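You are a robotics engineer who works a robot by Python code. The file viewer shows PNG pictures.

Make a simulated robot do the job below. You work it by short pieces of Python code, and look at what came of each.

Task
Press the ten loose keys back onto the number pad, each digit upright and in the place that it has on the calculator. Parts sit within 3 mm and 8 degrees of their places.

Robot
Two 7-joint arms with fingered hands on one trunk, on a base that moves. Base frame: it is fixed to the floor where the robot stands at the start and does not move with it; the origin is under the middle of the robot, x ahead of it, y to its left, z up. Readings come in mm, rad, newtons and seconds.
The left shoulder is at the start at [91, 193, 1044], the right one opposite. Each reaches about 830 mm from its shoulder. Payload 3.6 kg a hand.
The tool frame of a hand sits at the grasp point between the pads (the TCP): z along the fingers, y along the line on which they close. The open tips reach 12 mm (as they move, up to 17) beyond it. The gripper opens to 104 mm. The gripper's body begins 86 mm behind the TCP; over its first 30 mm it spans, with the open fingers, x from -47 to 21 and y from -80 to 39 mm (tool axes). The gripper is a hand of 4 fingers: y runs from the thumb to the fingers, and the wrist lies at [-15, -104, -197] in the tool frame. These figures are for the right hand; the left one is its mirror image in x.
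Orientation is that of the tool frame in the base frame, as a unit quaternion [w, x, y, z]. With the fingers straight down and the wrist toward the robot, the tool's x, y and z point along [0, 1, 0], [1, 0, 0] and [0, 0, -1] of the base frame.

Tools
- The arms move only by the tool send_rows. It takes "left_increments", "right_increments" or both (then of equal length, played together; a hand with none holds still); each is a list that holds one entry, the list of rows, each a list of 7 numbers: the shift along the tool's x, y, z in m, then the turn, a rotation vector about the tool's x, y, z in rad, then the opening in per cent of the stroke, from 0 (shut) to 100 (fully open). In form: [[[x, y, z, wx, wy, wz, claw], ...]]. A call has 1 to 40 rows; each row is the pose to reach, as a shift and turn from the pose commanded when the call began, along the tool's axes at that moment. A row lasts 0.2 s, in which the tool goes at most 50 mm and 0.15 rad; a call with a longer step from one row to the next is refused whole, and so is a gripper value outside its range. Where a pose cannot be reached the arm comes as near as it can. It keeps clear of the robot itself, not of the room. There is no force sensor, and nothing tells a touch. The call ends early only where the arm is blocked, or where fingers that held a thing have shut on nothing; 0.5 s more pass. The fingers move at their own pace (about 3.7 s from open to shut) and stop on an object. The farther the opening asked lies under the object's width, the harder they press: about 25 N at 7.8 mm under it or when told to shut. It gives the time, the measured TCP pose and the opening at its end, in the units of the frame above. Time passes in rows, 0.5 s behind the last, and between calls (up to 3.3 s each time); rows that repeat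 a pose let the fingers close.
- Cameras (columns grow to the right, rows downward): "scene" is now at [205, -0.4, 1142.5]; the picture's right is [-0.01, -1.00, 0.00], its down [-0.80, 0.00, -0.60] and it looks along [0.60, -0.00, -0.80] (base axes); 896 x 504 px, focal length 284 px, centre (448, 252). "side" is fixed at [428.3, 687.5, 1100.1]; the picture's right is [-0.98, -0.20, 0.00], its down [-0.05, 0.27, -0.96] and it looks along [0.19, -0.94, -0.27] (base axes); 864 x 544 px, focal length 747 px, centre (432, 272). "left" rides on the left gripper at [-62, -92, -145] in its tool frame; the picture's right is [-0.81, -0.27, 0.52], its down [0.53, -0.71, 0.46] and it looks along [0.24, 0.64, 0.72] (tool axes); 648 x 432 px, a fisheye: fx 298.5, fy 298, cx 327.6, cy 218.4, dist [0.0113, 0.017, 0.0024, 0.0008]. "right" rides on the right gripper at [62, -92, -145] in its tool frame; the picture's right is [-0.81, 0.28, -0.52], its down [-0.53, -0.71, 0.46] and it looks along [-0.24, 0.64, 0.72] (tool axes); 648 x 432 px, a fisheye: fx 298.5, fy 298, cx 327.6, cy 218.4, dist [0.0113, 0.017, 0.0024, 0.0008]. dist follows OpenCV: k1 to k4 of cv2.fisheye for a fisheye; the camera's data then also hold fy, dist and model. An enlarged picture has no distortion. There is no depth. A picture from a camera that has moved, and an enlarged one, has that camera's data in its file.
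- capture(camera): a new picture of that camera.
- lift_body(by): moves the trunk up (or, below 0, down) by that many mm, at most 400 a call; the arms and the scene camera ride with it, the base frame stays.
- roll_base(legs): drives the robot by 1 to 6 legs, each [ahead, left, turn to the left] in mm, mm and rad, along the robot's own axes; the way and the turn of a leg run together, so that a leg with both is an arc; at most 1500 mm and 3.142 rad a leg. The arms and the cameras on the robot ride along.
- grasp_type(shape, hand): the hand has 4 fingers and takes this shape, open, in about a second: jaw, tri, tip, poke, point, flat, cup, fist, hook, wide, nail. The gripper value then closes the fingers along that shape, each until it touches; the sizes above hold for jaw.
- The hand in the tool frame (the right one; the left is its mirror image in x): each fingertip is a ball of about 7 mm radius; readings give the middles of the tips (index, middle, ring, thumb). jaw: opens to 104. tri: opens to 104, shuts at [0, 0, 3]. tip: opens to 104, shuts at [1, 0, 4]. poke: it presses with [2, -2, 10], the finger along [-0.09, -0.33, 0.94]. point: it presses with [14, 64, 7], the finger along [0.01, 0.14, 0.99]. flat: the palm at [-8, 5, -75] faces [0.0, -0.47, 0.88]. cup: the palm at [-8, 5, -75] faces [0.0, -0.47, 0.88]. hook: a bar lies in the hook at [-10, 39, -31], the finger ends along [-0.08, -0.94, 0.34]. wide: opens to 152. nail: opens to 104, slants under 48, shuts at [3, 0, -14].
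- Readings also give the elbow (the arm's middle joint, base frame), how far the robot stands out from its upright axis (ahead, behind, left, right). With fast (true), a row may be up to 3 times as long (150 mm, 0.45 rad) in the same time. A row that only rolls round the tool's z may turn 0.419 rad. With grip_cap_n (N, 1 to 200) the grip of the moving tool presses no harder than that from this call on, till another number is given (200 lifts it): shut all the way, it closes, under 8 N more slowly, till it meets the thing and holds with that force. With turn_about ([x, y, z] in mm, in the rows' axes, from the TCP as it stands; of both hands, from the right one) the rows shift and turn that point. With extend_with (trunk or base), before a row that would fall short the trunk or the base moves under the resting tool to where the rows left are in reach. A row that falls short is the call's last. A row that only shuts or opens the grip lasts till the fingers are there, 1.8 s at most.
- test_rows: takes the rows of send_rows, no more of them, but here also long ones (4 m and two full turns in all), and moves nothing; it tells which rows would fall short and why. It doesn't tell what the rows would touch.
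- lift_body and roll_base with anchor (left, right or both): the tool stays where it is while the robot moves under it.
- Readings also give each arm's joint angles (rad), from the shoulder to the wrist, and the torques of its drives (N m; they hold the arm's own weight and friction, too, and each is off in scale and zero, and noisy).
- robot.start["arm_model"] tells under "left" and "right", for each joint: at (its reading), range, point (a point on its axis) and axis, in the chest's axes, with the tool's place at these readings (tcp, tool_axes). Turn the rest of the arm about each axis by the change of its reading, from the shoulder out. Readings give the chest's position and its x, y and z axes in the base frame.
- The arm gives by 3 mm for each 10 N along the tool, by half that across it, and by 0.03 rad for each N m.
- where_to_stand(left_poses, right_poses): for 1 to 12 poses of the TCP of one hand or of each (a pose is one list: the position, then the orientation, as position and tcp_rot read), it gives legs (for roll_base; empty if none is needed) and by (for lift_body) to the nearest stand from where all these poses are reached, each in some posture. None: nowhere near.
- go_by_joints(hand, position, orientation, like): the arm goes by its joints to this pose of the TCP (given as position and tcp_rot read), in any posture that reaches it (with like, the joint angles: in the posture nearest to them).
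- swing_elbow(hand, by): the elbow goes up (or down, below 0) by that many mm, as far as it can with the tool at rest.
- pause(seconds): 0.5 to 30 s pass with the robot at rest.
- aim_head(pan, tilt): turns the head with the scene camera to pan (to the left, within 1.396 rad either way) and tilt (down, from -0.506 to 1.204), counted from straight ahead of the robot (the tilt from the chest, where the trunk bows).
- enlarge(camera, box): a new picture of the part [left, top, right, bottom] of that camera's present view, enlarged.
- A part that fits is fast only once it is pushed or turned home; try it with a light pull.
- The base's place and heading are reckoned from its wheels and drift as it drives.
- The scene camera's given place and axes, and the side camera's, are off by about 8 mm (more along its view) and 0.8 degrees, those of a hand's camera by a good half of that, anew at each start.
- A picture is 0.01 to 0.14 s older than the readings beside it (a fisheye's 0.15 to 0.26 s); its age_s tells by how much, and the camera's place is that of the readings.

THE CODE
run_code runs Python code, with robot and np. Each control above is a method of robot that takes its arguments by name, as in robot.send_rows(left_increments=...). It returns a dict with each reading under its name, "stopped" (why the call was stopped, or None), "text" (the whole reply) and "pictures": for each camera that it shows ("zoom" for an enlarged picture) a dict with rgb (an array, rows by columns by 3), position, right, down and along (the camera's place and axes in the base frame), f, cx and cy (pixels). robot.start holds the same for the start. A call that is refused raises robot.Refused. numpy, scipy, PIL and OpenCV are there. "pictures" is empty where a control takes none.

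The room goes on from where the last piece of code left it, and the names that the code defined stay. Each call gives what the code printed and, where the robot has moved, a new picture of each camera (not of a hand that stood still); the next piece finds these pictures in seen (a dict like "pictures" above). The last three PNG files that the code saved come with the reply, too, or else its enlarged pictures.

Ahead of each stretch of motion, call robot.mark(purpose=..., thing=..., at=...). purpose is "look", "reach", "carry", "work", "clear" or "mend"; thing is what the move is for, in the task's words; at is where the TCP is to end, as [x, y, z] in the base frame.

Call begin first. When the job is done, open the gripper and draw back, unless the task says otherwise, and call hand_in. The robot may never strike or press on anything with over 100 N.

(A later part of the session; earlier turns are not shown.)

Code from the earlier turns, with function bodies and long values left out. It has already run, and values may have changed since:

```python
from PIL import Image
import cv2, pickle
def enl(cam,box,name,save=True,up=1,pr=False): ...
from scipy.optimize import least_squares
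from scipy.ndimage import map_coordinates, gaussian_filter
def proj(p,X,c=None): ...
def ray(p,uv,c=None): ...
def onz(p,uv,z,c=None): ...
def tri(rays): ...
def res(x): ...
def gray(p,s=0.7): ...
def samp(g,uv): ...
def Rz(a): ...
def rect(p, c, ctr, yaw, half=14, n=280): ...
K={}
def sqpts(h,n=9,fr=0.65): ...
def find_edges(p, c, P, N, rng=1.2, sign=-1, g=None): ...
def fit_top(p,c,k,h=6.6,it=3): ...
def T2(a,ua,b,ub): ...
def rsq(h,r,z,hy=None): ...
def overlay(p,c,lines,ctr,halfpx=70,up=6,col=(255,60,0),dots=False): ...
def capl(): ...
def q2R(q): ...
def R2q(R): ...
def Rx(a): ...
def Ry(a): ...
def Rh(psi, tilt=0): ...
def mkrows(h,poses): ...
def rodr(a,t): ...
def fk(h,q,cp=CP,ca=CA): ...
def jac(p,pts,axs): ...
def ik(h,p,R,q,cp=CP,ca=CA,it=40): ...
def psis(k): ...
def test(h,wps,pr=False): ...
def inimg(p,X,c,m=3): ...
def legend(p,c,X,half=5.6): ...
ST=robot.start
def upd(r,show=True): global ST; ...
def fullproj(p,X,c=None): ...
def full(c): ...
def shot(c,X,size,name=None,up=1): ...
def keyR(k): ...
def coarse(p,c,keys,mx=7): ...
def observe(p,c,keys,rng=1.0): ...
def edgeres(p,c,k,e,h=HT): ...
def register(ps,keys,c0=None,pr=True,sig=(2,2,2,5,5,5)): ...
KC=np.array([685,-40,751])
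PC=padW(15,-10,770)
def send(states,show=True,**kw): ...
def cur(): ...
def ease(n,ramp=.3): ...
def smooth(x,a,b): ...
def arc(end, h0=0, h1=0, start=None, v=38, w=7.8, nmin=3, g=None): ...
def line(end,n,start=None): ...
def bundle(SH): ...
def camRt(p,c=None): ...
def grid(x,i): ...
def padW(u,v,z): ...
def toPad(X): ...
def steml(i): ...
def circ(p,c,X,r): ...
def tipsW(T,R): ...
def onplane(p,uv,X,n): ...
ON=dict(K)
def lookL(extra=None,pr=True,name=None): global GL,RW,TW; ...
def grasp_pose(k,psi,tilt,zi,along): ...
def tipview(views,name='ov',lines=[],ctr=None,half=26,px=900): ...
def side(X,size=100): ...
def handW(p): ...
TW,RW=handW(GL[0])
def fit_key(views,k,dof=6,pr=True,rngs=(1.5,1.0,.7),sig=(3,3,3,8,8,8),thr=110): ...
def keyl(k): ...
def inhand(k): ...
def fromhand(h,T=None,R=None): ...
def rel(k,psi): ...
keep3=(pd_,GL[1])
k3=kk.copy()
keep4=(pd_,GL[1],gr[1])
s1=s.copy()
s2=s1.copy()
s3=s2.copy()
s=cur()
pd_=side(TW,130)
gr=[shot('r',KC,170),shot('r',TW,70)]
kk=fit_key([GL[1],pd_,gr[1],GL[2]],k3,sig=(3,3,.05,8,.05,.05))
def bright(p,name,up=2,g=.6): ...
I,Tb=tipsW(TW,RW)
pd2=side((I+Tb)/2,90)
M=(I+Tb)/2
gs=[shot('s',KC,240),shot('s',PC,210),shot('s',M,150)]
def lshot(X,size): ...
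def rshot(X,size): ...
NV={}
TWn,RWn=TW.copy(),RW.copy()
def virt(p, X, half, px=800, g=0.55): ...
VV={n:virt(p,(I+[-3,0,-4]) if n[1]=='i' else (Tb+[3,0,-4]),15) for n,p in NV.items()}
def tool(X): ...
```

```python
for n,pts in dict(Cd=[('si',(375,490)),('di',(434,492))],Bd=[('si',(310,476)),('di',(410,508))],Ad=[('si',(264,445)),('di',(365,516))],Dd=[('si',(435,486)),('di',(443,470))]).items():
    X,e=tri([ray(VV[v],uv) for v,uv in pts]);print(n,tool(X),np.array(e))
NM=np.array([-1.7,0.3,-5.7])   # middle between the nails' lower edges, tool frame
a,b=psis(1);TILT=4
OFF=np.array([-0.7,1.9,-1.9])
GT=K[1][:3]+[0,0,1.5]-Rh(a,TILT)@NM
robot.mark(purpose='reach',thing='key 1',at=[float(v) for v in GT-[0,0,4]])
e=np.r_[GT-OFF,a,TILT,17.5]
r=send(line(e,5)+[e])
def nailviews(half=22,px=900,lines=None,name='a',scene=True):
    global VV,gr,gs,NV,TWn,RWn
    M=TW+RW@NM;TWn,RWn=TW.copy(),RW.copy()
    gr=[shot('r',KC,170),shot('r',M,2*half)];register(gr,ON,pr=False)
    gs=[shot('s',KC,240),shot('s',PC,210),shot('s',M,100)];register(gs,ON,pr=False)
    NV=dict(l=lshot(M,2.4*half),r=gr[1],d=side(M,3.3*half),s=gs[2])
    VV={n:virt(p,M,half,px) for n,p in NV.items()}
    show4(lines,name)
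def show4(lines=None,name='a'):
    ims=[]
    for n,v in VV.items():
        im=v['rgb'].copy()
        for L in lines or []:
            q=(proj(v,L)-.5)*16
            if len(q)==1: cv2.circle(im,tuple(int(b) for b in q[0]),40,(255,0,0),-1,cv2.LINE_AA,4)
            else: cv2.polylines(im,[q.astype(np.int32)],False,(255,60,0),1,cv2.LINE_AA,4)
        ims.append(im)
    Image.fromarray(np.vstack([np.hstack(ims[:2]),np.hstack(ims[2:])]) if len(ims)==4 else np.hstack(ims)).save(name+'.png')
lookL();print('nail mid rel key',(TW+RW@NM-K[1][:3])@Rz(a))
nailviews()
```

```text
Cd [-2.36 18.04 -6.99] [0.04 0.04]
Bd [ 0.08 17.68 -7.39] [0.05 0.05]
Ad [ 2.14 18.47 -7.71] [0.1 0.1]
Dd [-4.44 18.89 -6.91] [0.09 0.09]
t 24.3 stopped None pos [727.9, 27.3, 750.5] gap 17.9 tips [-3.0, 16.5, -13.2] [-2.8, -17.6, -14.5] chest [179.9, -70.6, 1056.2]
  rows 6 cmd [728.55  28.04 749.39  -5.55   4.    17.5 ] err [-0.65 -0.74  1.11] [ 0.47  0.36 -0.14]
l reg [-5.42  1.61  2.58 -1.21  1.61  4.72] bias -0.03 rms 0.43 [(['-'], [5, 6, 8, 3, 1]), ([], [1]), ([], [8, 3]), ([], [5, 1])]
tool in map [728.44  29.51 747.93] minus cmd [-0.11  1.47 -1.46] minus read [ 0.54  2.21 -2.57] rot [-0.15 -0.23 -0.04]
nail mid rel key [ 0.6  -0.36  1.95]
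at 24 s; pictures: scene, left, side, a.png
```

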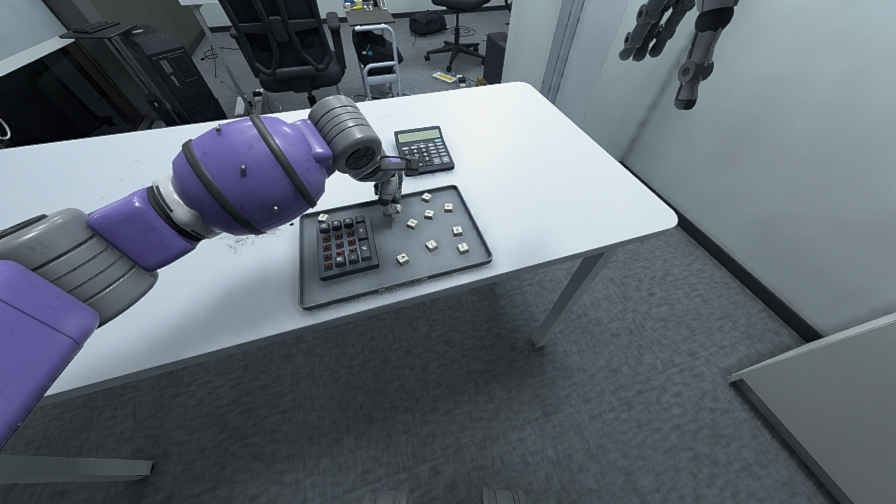

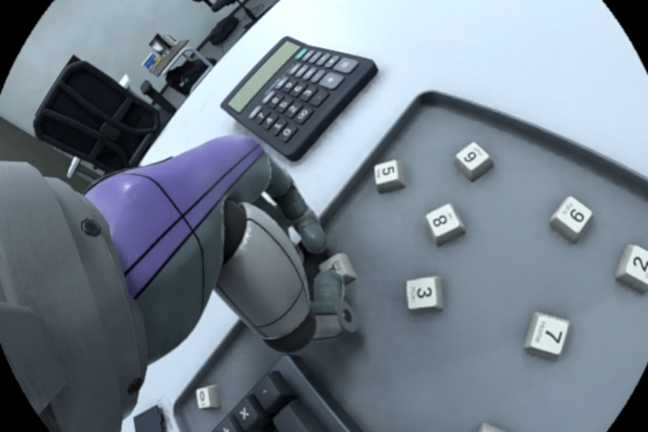

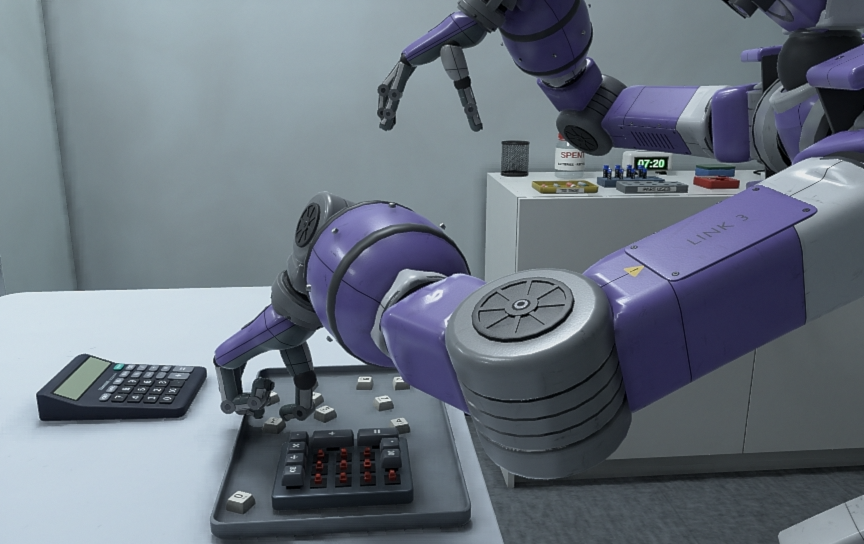

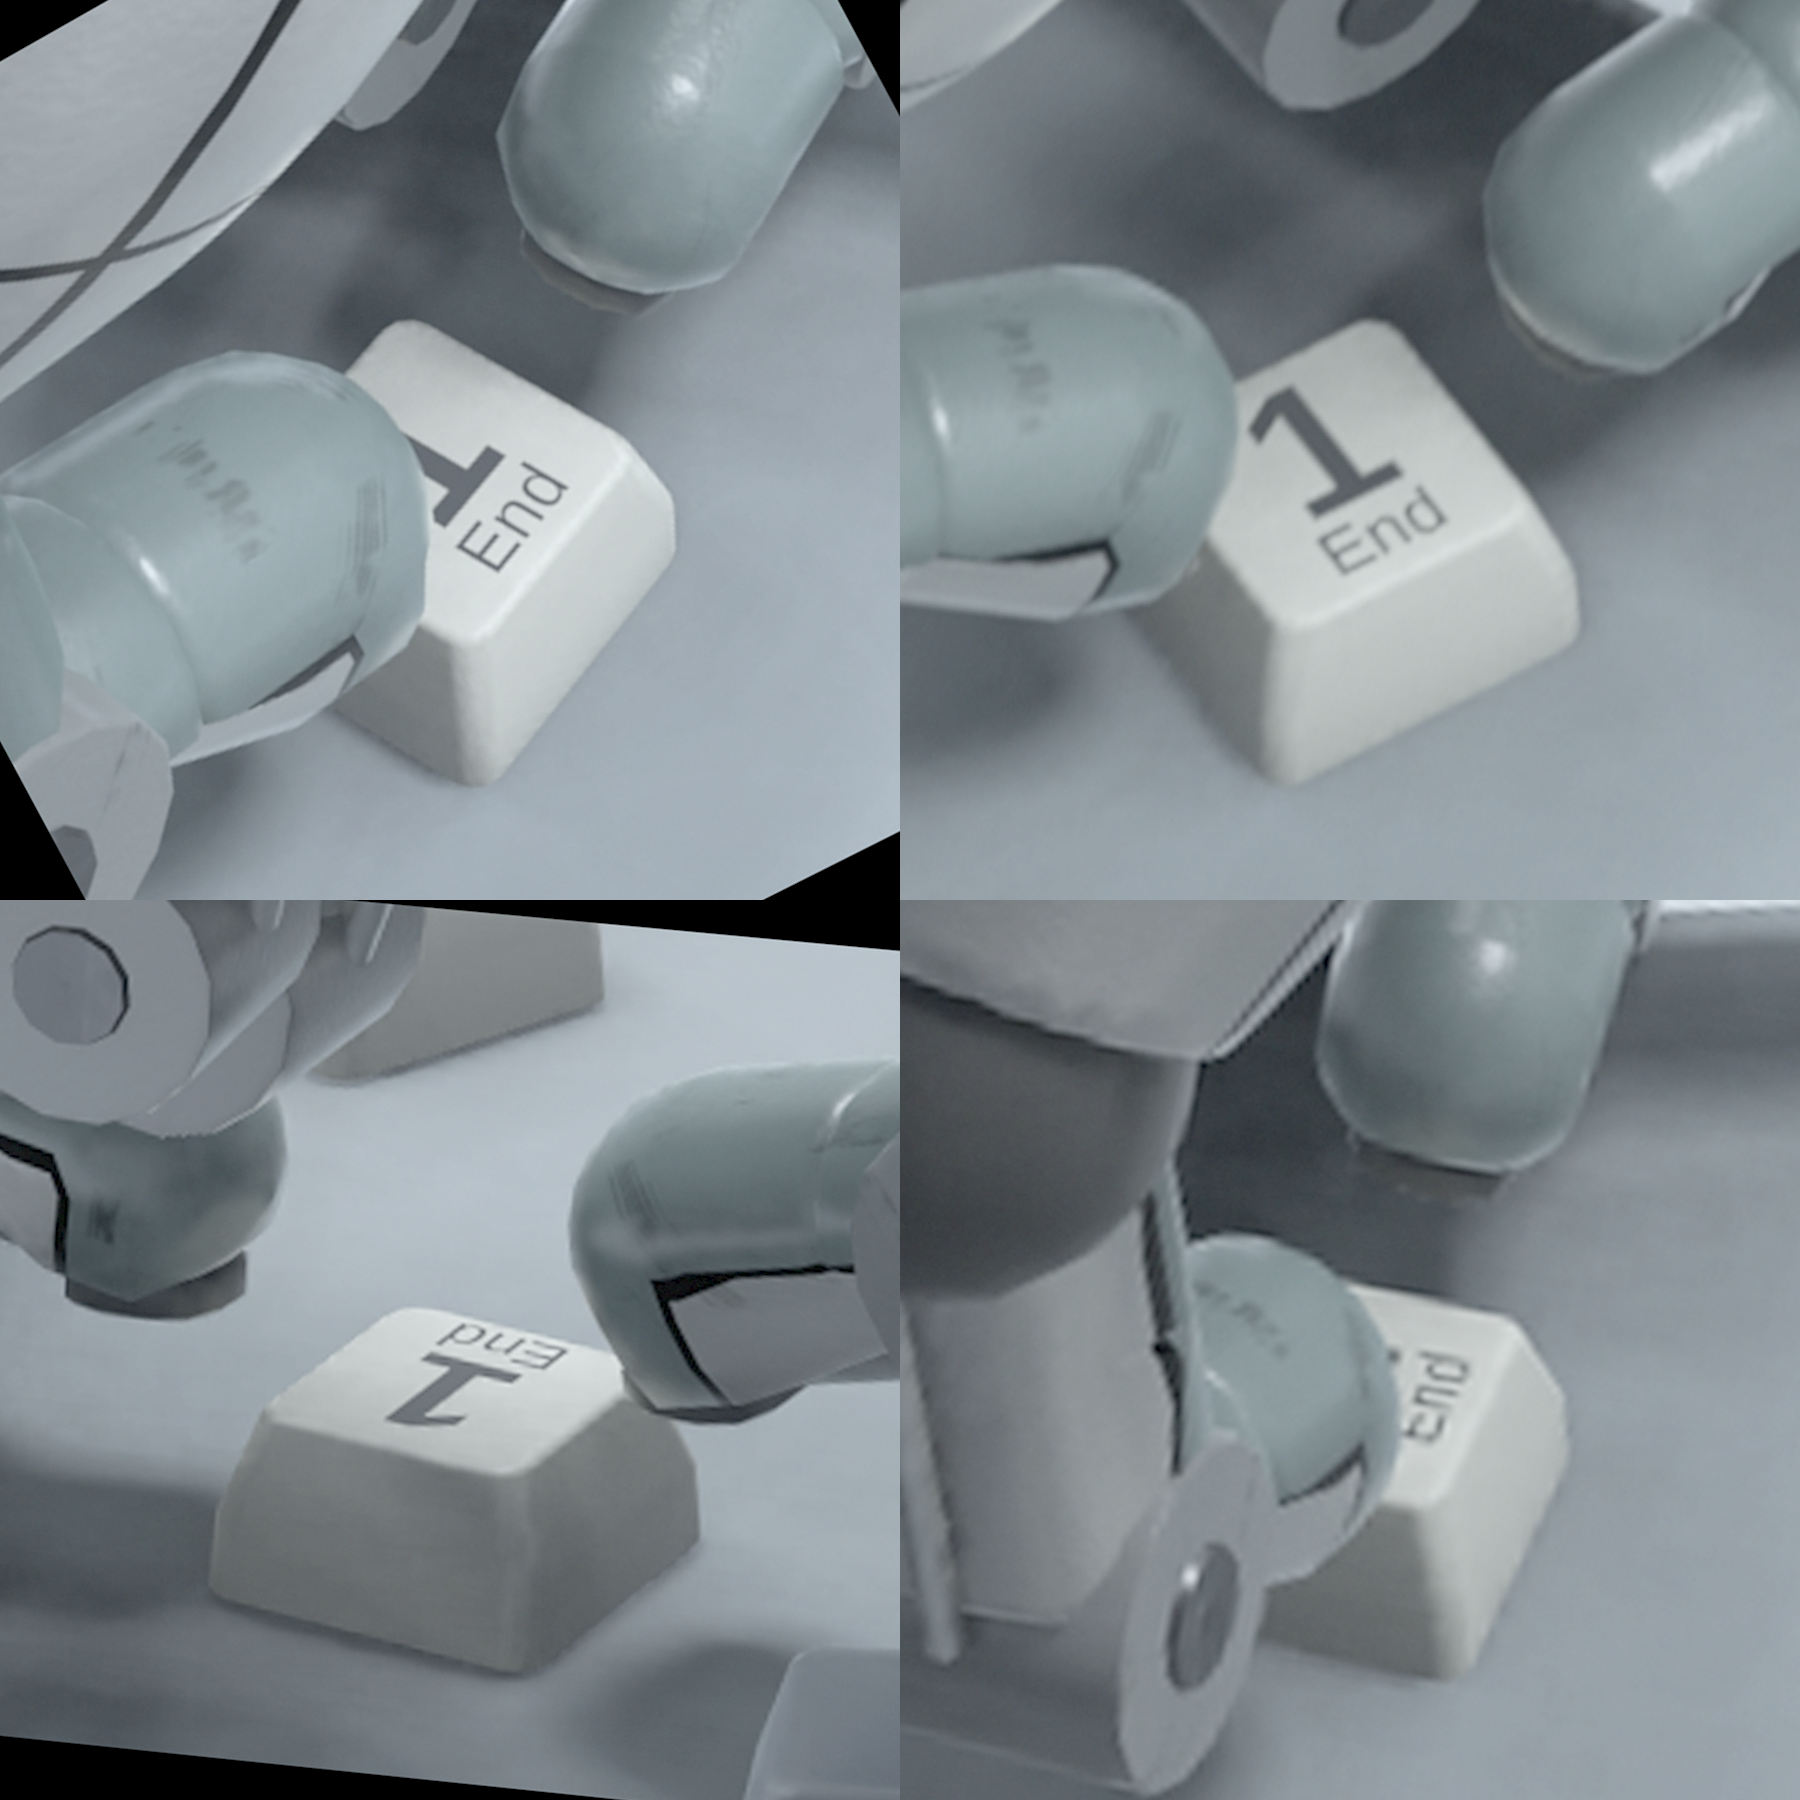

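```python
for n,pts in dict(A=[('l',(521,252)),('d',(175,419))],B=[('l',(550,285)),('d',(212,413))],C=[('l',(592,305)),('d',(243,396))],D=[('l',(635,312)),('d',(246,375))],T=[('d',(623,497)),('r',(298,570))],
   seamR=[('l',(354,637)),('r',(208,540)),('s',(462,545))]).items():
    X,e=tri([ray(VV[v],uv) for v,uv in pts]);print(n,tool(X),(X-K[1][:3])@Rz(a),np.array(e))
for nm,sl in dict(index=[('l',[(497,135),(505,185),(525,232),(570,270),(625,290),(680,291),(725,277)]),('r',[(583,200),(588,260),(610,310),(660,352),(720,371)]),('d',[(287,255),(272,310),(240,350)]),('s',[(418,160),(450,228),(520,262),(600,272),(660,245)])],
  thumb=[('l',[(228,351),(300,357),(360,385),(405,438),(428,500),(427,590)]),('r',[(160,265),(270,295),(320,350),(338,420),(325,495)]),('d',[(715,168),(640,195),(590,250),(569,330),(580,400)]),('s',[(345,333),(425,360),(475,425),(500,520)])]).items():
    def r(x): return [np.linalg.norm(np.cross(x[:3]-ray(VV[v],uv)[0],ray(VV[v],uv)[1]))-x[3] for v,ps in sl for uv in ps]
    o=least_squares(r,np.r_[tipsW(TW,RW)[0 if nm=='index' else 1],7]);print(nm,tool(o.x[:3]),(o.x[:3]-K[1][:3])@Rz(a),o.x[3],np.std(o.fun))
t,d=ray(VV['d'],(623,497))
for x in(-4,-3,-2,-1,0,1):
    X=t+d*(x-tool(t)[0])/(RWn.T@d)[0];print('thumb nail if x',x,tool(X),(X-K[1][:3])@Rz(a))
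t,d=ray(VV['d'],(651,380))
for x in(4,5,6,7):
    X=t+d*(x-tool(t)[0])/(RWn.T@d)[0];print('seamL if x',x,tool(X))
bright(side(TW+[0,0,15],150),'a');bright(rshot(TW+[0,0,15],110),'b')
```

```text
A [ 2.59 12.86 -6.58] [13.2   3.92  1.99] [0.56 0.56]
B [ 0.33 12.19 -6.14] [12.49  1.66  1.6 ] [0.49 0.49]
C [-2.2  12.11 -6.17] [12.41 -0.87  1.64] [0.28 0.28]
D [-4.2  13.05 -6.27] [13.36 -2.87  1.68] [0.35 0.35]
T [-3.12 -8.9  -3.97] [-8.7  -1.77  0.83] [0.39 0.39]
seamR [ -7.98 -17.3  -15.5 ] [-16.32  -6.61  12.89] [0.53 0.53 0.43]
index [ -1.81  16.98 -14.32] [17.81 -0.46  9.45] 7.844548309319078 0.3919213860465502
thumb [ -1.23 -15.32 -15.28] [-14.35   0.15  12.53] 7.759003187255029 0.5593078811770072
thumb nail if x -4 [-4.   -8.01 -3.67] [-7.82 -2.66  0.47]
thumb nail if x -3 [-3.   -8.6  -4.19] [-8.38 -1.66  1.03]
thumb nail if x -2 [-2.   -9.2  -4.72] [-8.94 -0.65  1.59]
thumb nail if x -1 [-1.   -9.8  -5.24] [-9.51  0.35  2.15]
thumb nail if x 0 [ -0.   -10.4   -5.76] [-10.07   1.35   2.71]
thumb nail if x 1 [  1.   -11.    -6.29] [-10.63   2.35   3.27]
seamL if x 4 [  4.   -14.74 -14.36]
seamL if x 5 [  5.   -15.33 -14.87]
seamL if x 6 [  6.   -15.93 -15.38]
seamL if x 7 [  7.   -16.52 -15.9 ]
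at 24 s; pictures: a.png, b.png
```

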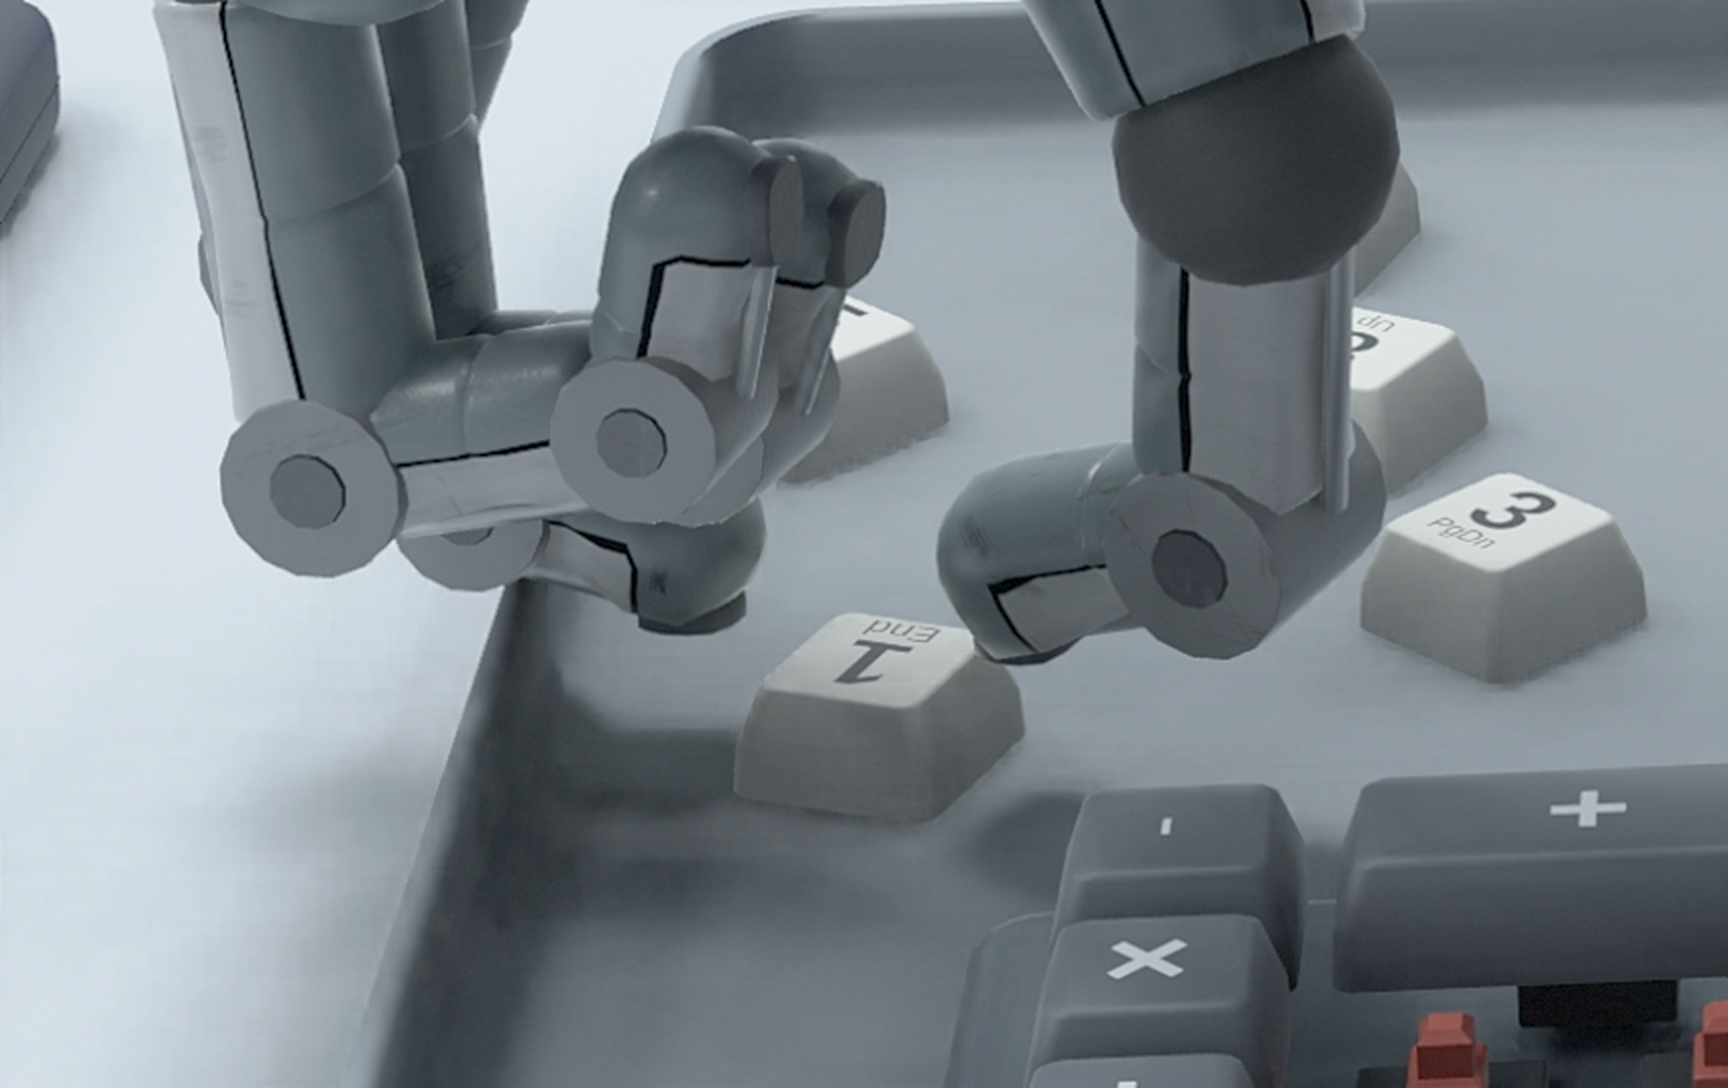

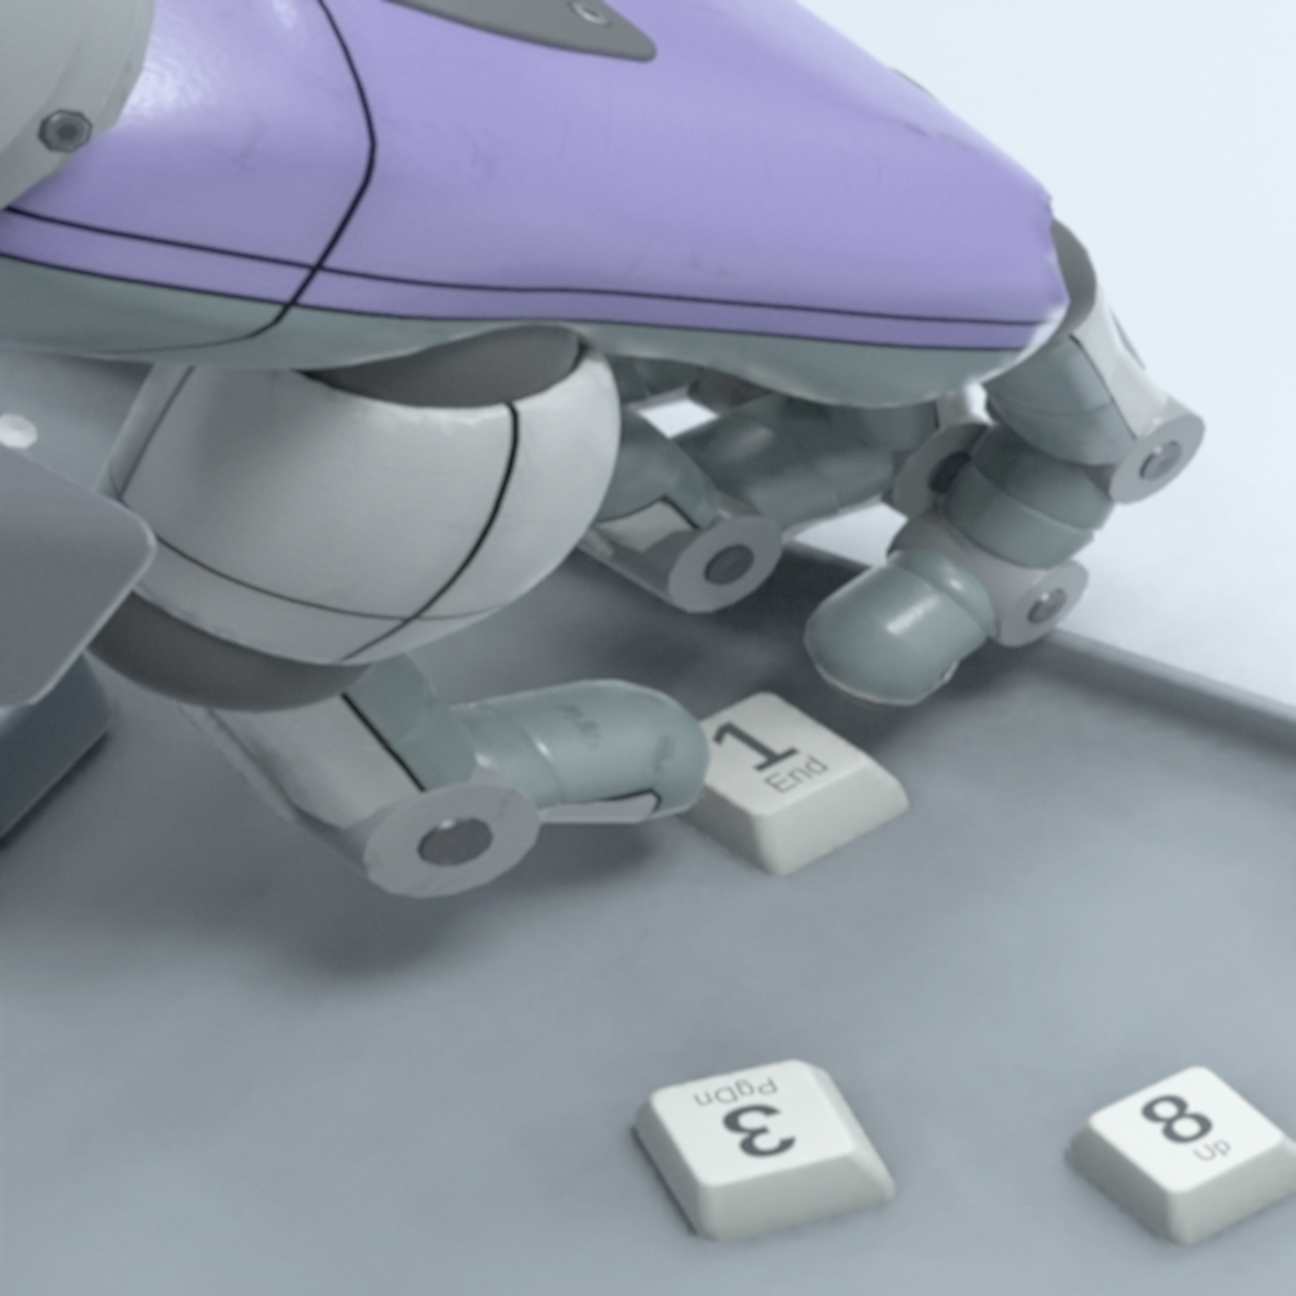

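```python
NM=np.array([-1.4,1.6,-5.1])
d=K[1][:3]+[0,0,-2.8]-(TW+RW@NM);print(d)
e=cur();e[:3]+=d;e2=e.copy();e2[5]=0
r=send(line(e,2)+[e2,e2],grip_cap_n=1)
ON.pop(1)
lookL();print('nail mid rel key',(TW+RW@NM-K[1][:3])@Rz(a))
nailviews()
kk=fit_key(list(NV.values()),K[1]);IH=inhand(kk);print(IH[0])
```

```text
[-1.84  0.24 -4.06]
t 26.7 stopped None pos [725.3, 27.6, 745.4] gap 0.0 tips [-3.7, 3.8, -13.9] [-1.9, -8.2, -15.4] chest [180.0, -70.6, 1056.2]
  rows 4 cmd [726.71  28.28 745.33  -5.55   4.     0.  ] err [-1.41 -0.68  0.07] [ 0.46  0.2  -0.23]
l reg [-5.38  2.09  3.75 -5.83 -0.51  7.32] bias -0.01 rms 0.36 [(['-'], [5, 6, 8, 3]), ([], []), ([], [8, 3]), ([], [5])]
tool in map [725.17  29.87 744.75] minus cmd [-1.54  1.59 -0.58] minus read [-0.13  2.27 -0.65] rot [ 0.15  0.   -0.11]
nail mid rel key [-1.41 -0.04 -1.94]
key [728.43  28.39 752.12  96.42  -1.82  -1.33] n [6, 3, 0, 10] med res 1.50
[-1.13  2.87 -7.59]
at 27 s; pictures: scene, left, side, a.png
```

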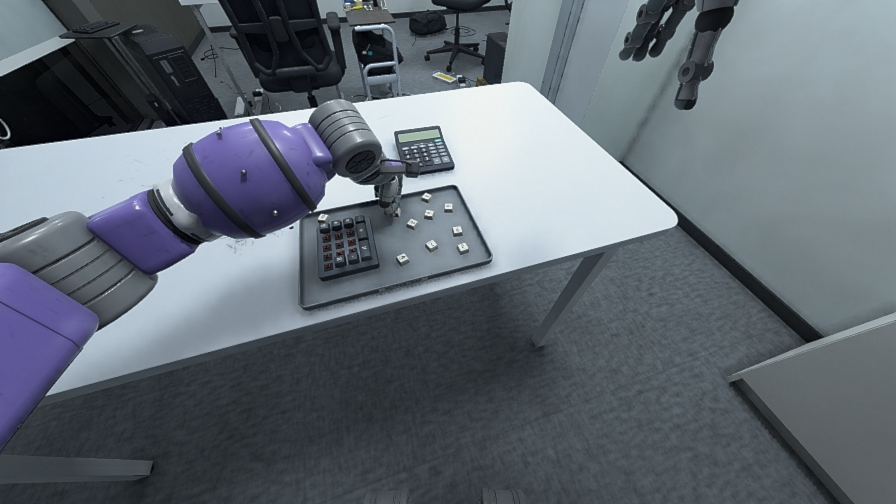

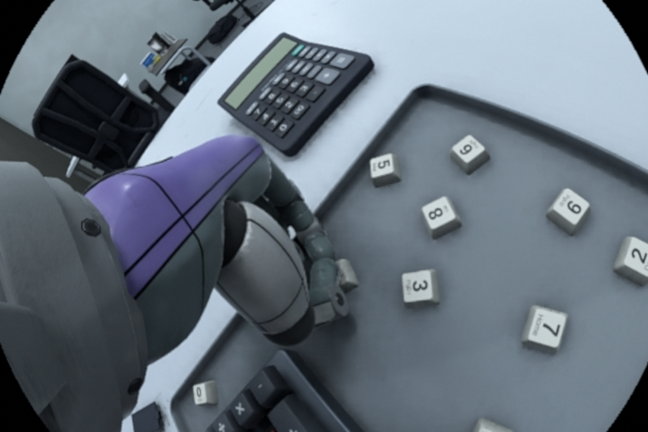

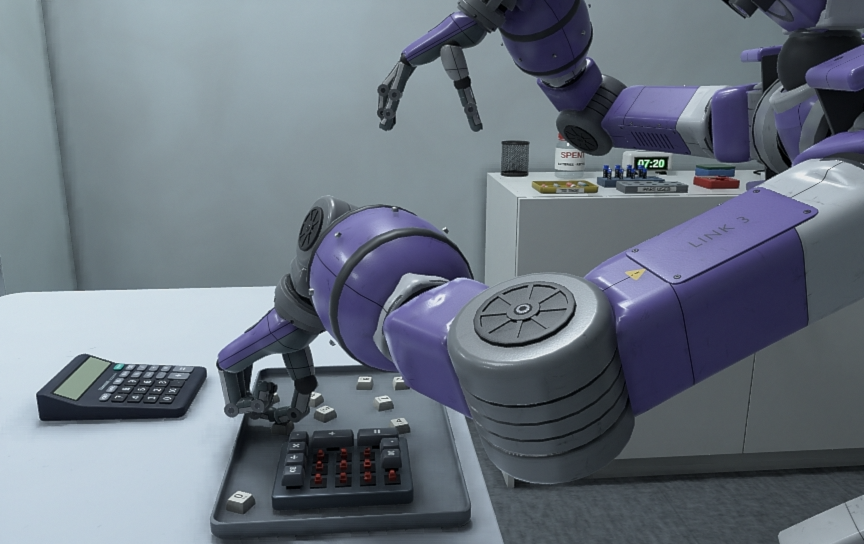

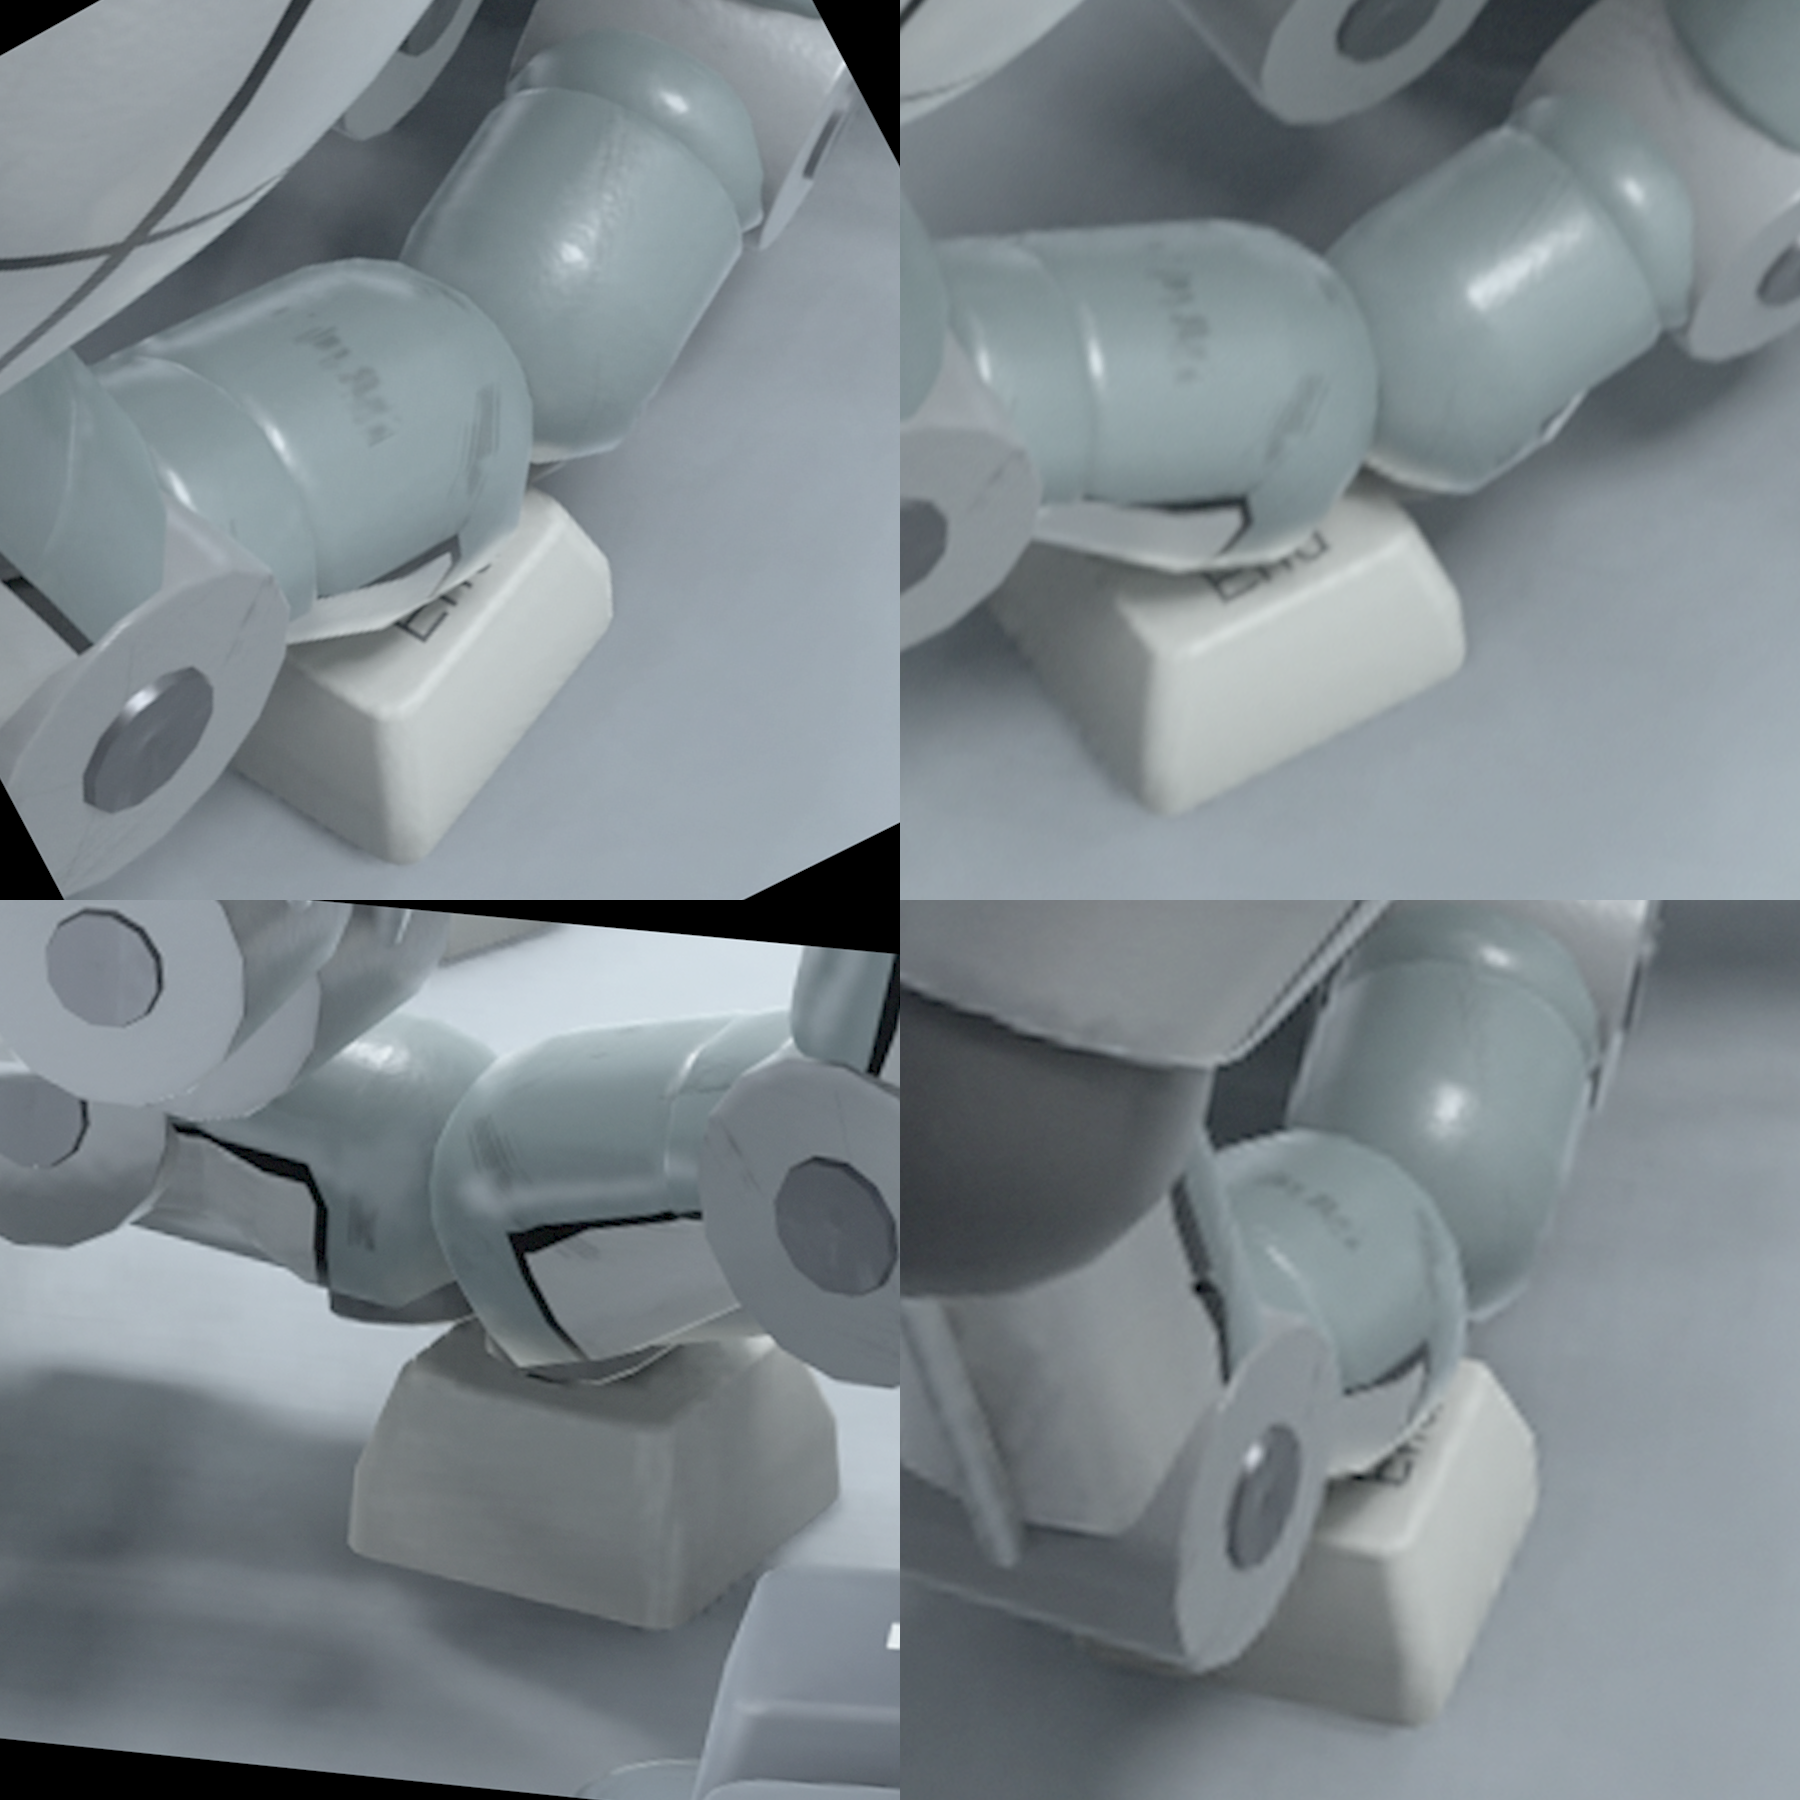

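```python
kn=np.array([723.5,28.7,751.66,84.5]);kk=fit_key(list(NV.values()),kn,sig=(3,3,.05,8,.05,.05));K[1]=np.r_[kk[:2],751.66,kk[3]]
def vpair(p,q,X,half,px=900,hand=False):
    v1=virt(p,X,half,px)
    if hand:
        q=dict(q);q.pop('_k',None);q.pop('_v',None)
        for f in('position','right','down','along','c'): q[f]=p[f]
    return v1,virt(q,X,half,px)
def shiftof(A,B,box,m=110):
    x0,y0,x1,y1=box;f=lambda a:(gaussian_filter(a.mean(2),2)-gaussian_filter(a.mean(2),10)).astype(np.float32)
    a=f(A)[y0:y1,x0:x1];b=np.pad(f(B),m)[y0:y1+2*m,x0:x1+2*m]
    cc=cv2.matchTemplate(b,a,cv2.TM_CCOEFF_NORMED);j,i=np.unravel_index(cc.argmax(),cc.shape);return np.array([i-m,j-m]),cc.max()
v1,v2=vpair(keep3[0],keep4[0],k3[:3],26);v3,v4=vpair(keep3[1],keep4[1],k3[:3],26,hand=True)
Image.fromarray(np.vstack([np.hstack([v1['rgb'],v2['rgb']]),np.hstack([v3['rgb'],v4['rgb']])])).save('a.png')
ey=Rz(k3[3]-90)@np.array([1,0,0.])
for va,vb,items in[(v1,v2,[('key',0,0,45),('index',16,0,75),('thumb',-17,0,75)]),(v3,v4,[('key',1,0,60),('index',17,2,90),('thumb',-19,6,90)])]:
    for nm,y,z,h in items:
        X=k3[:3]+ey*y+[0,0,z];u=proj(va,X)[0].astype(int)
        s_,q=shiftof(va['rgb'],vb['rgb'],(u[0]-h,u[1]-h,u[0]+h,u[1]+h))
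        Jm=np.stack([proj(va,X+ey)[0]-proj(va,X)[0],proj(va,X+[0,0,1])[0]-proj(va,X)[0]],1)
        print(nm,s_,round(q,2),'along, up',np.linalg.solve(Jm,s_))
```

```text
key [723.13  28.06 751.65  84.66  -0.    -0.  ] n [12, 10, 5, 12] med res 0.30
key [  2 -64] 0.98 along, up [-0.13  4.14]
index [ 25 -66] 0.96 along, up [-1.73  4.67]
thumb [-25 -76] 0.97 along, up [1.67 4.44]
key [-6 18] 0.98 along, up [-0.67 -0.97]
index [-16  29] 0.97 along, up [-1.88 -0.81]
thumb [ 27 -41] 0.78 along, up [2.66 0.54]
at 27 s; pictures: a.png
```

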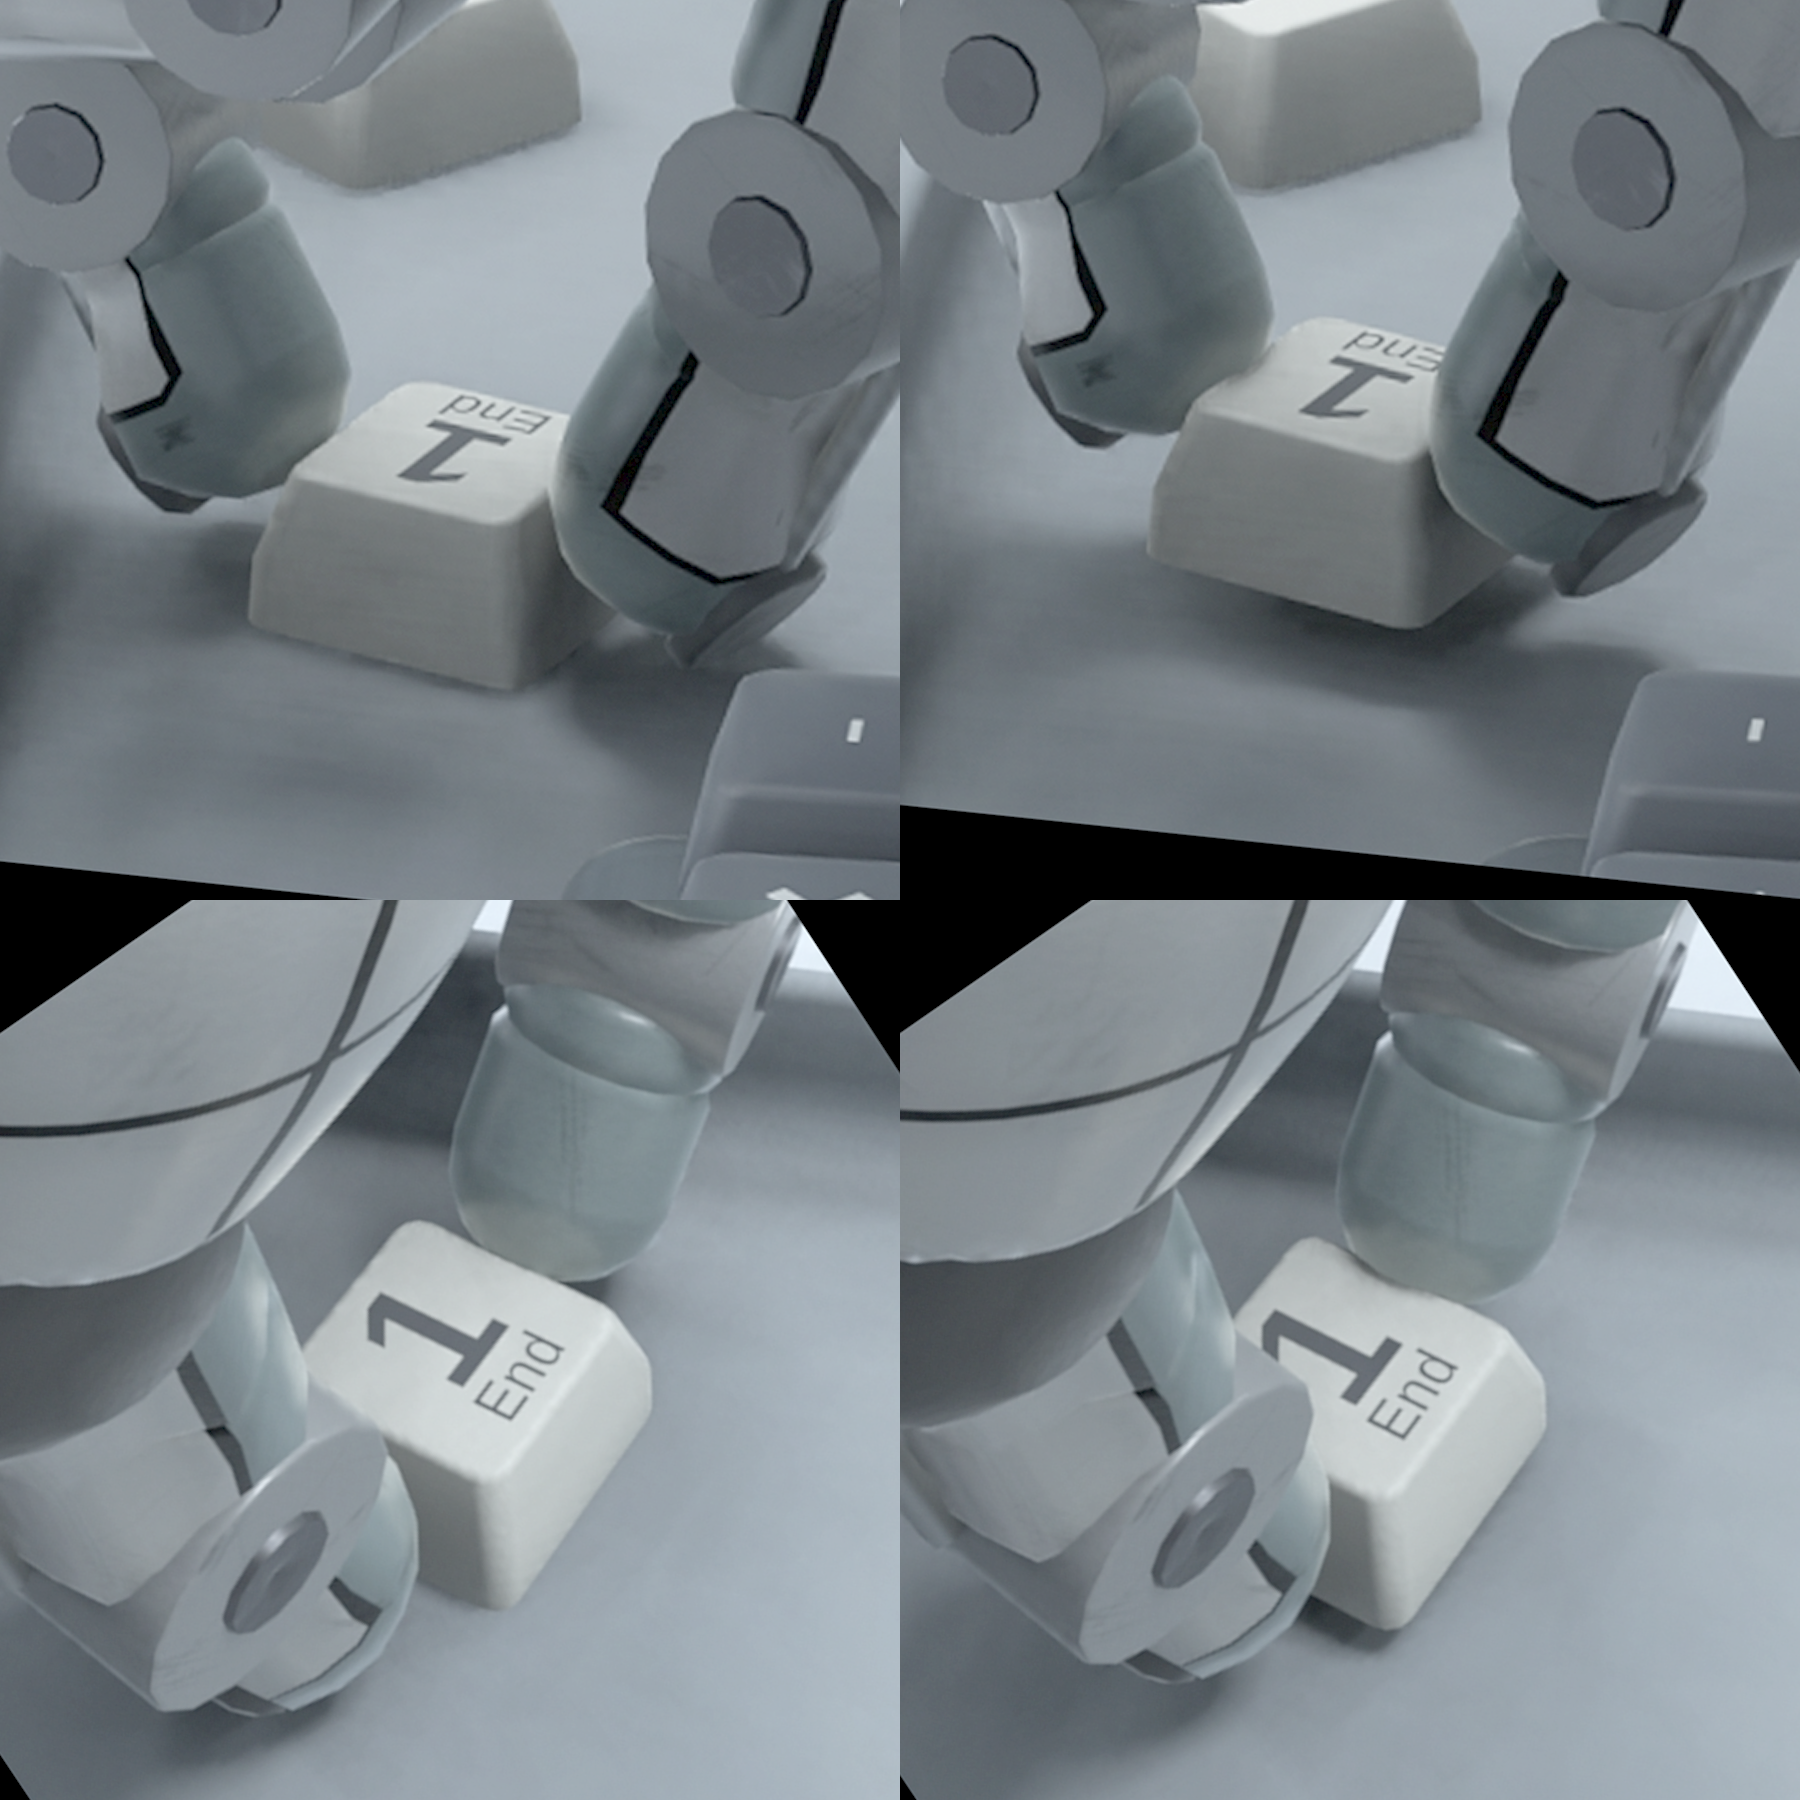

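```python
a,b=psis(1);OFF=np.array([-0.6,1.7,-1.6]);ON[1]=K[1]
GT=grasp_pose(1,a,-1,-0.3,-0.4);print(GT)
robot.mark(purpose='mend',thing='key 1',at=[float(v) for v in GT])
h=np.r_[GT-OFF+[0,0,15],a,-1,0]
r=send(arc(h,10,0,v=14))
r=upd(robot.grasp_type(shape='tip',hand='left'))
s=cur();s[5]=23
e=np.r_[GT-OFF,a,-1,23]
r=send([s,s,s]+line(e,4),grip_cap_n=10)
NM=np.array([0,0,5.])
lookL();rel(K[1],a)
tipview([side(TW),GL[1]],lines=keyl(K[1]))
```

```text
[722.67  28.11 755.  ]
t 28.1 stopped None pos [720.9, 25.9, 771.4] gap 0.0 tips [-3.7, 3.8, -13.9] [-1.9, -8.2, -15.4] chest [179.9, -70.5, 1056.2]
  rows 5 cmd [723.27  26.41 771.6   -5.34  -1.     0.  ] err [-2.37 -0.51 -0.2 ] [ 0.13  0.1  -0.25]
t 29.0 stopped None pos [721.1, 25.6, 771.5] gap 94.4 tips [-0.5, 57.4, 2.6] [-0.5, -58.3, 2.0] chest [179.9, -70.5, 1056.2]
t 32.1 stopped None pos [721.7, 25.0, 755.3] gap 19.8 tips [-0.7, 18.5, 4.9] [0.1, -20.5, 3.5] chest [179.9, -70.6, 1056.2]
  rows 7 cmd [723.27  26.41 756.6   -5.34  -1.    23.  ] err [-1.57 -1.41 -1.3 ] [-0.03  0.11 -0.34]
l reg [-6.3   1.98  3.71 -5.27 -0.2   7.26] bias 0.13 rms 0.61 [(['-'], [5, 6, 8, 3, 1]), ([], [1]), ([], [8, 3]), ([], [5, 8])]
tool in map [722.44  28.05 756.1 ] minus cmd [-0.83  1.64 -0.5 ] minus read [0.74 3.05 0.8 ] rot [-0.24 -0.08 -0.32]
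closed tips rel key [13.99  0.03  0.82] [-15.22  -0.21   1.16]
at 32 s; pictures: scene, left, side, ov.png
```

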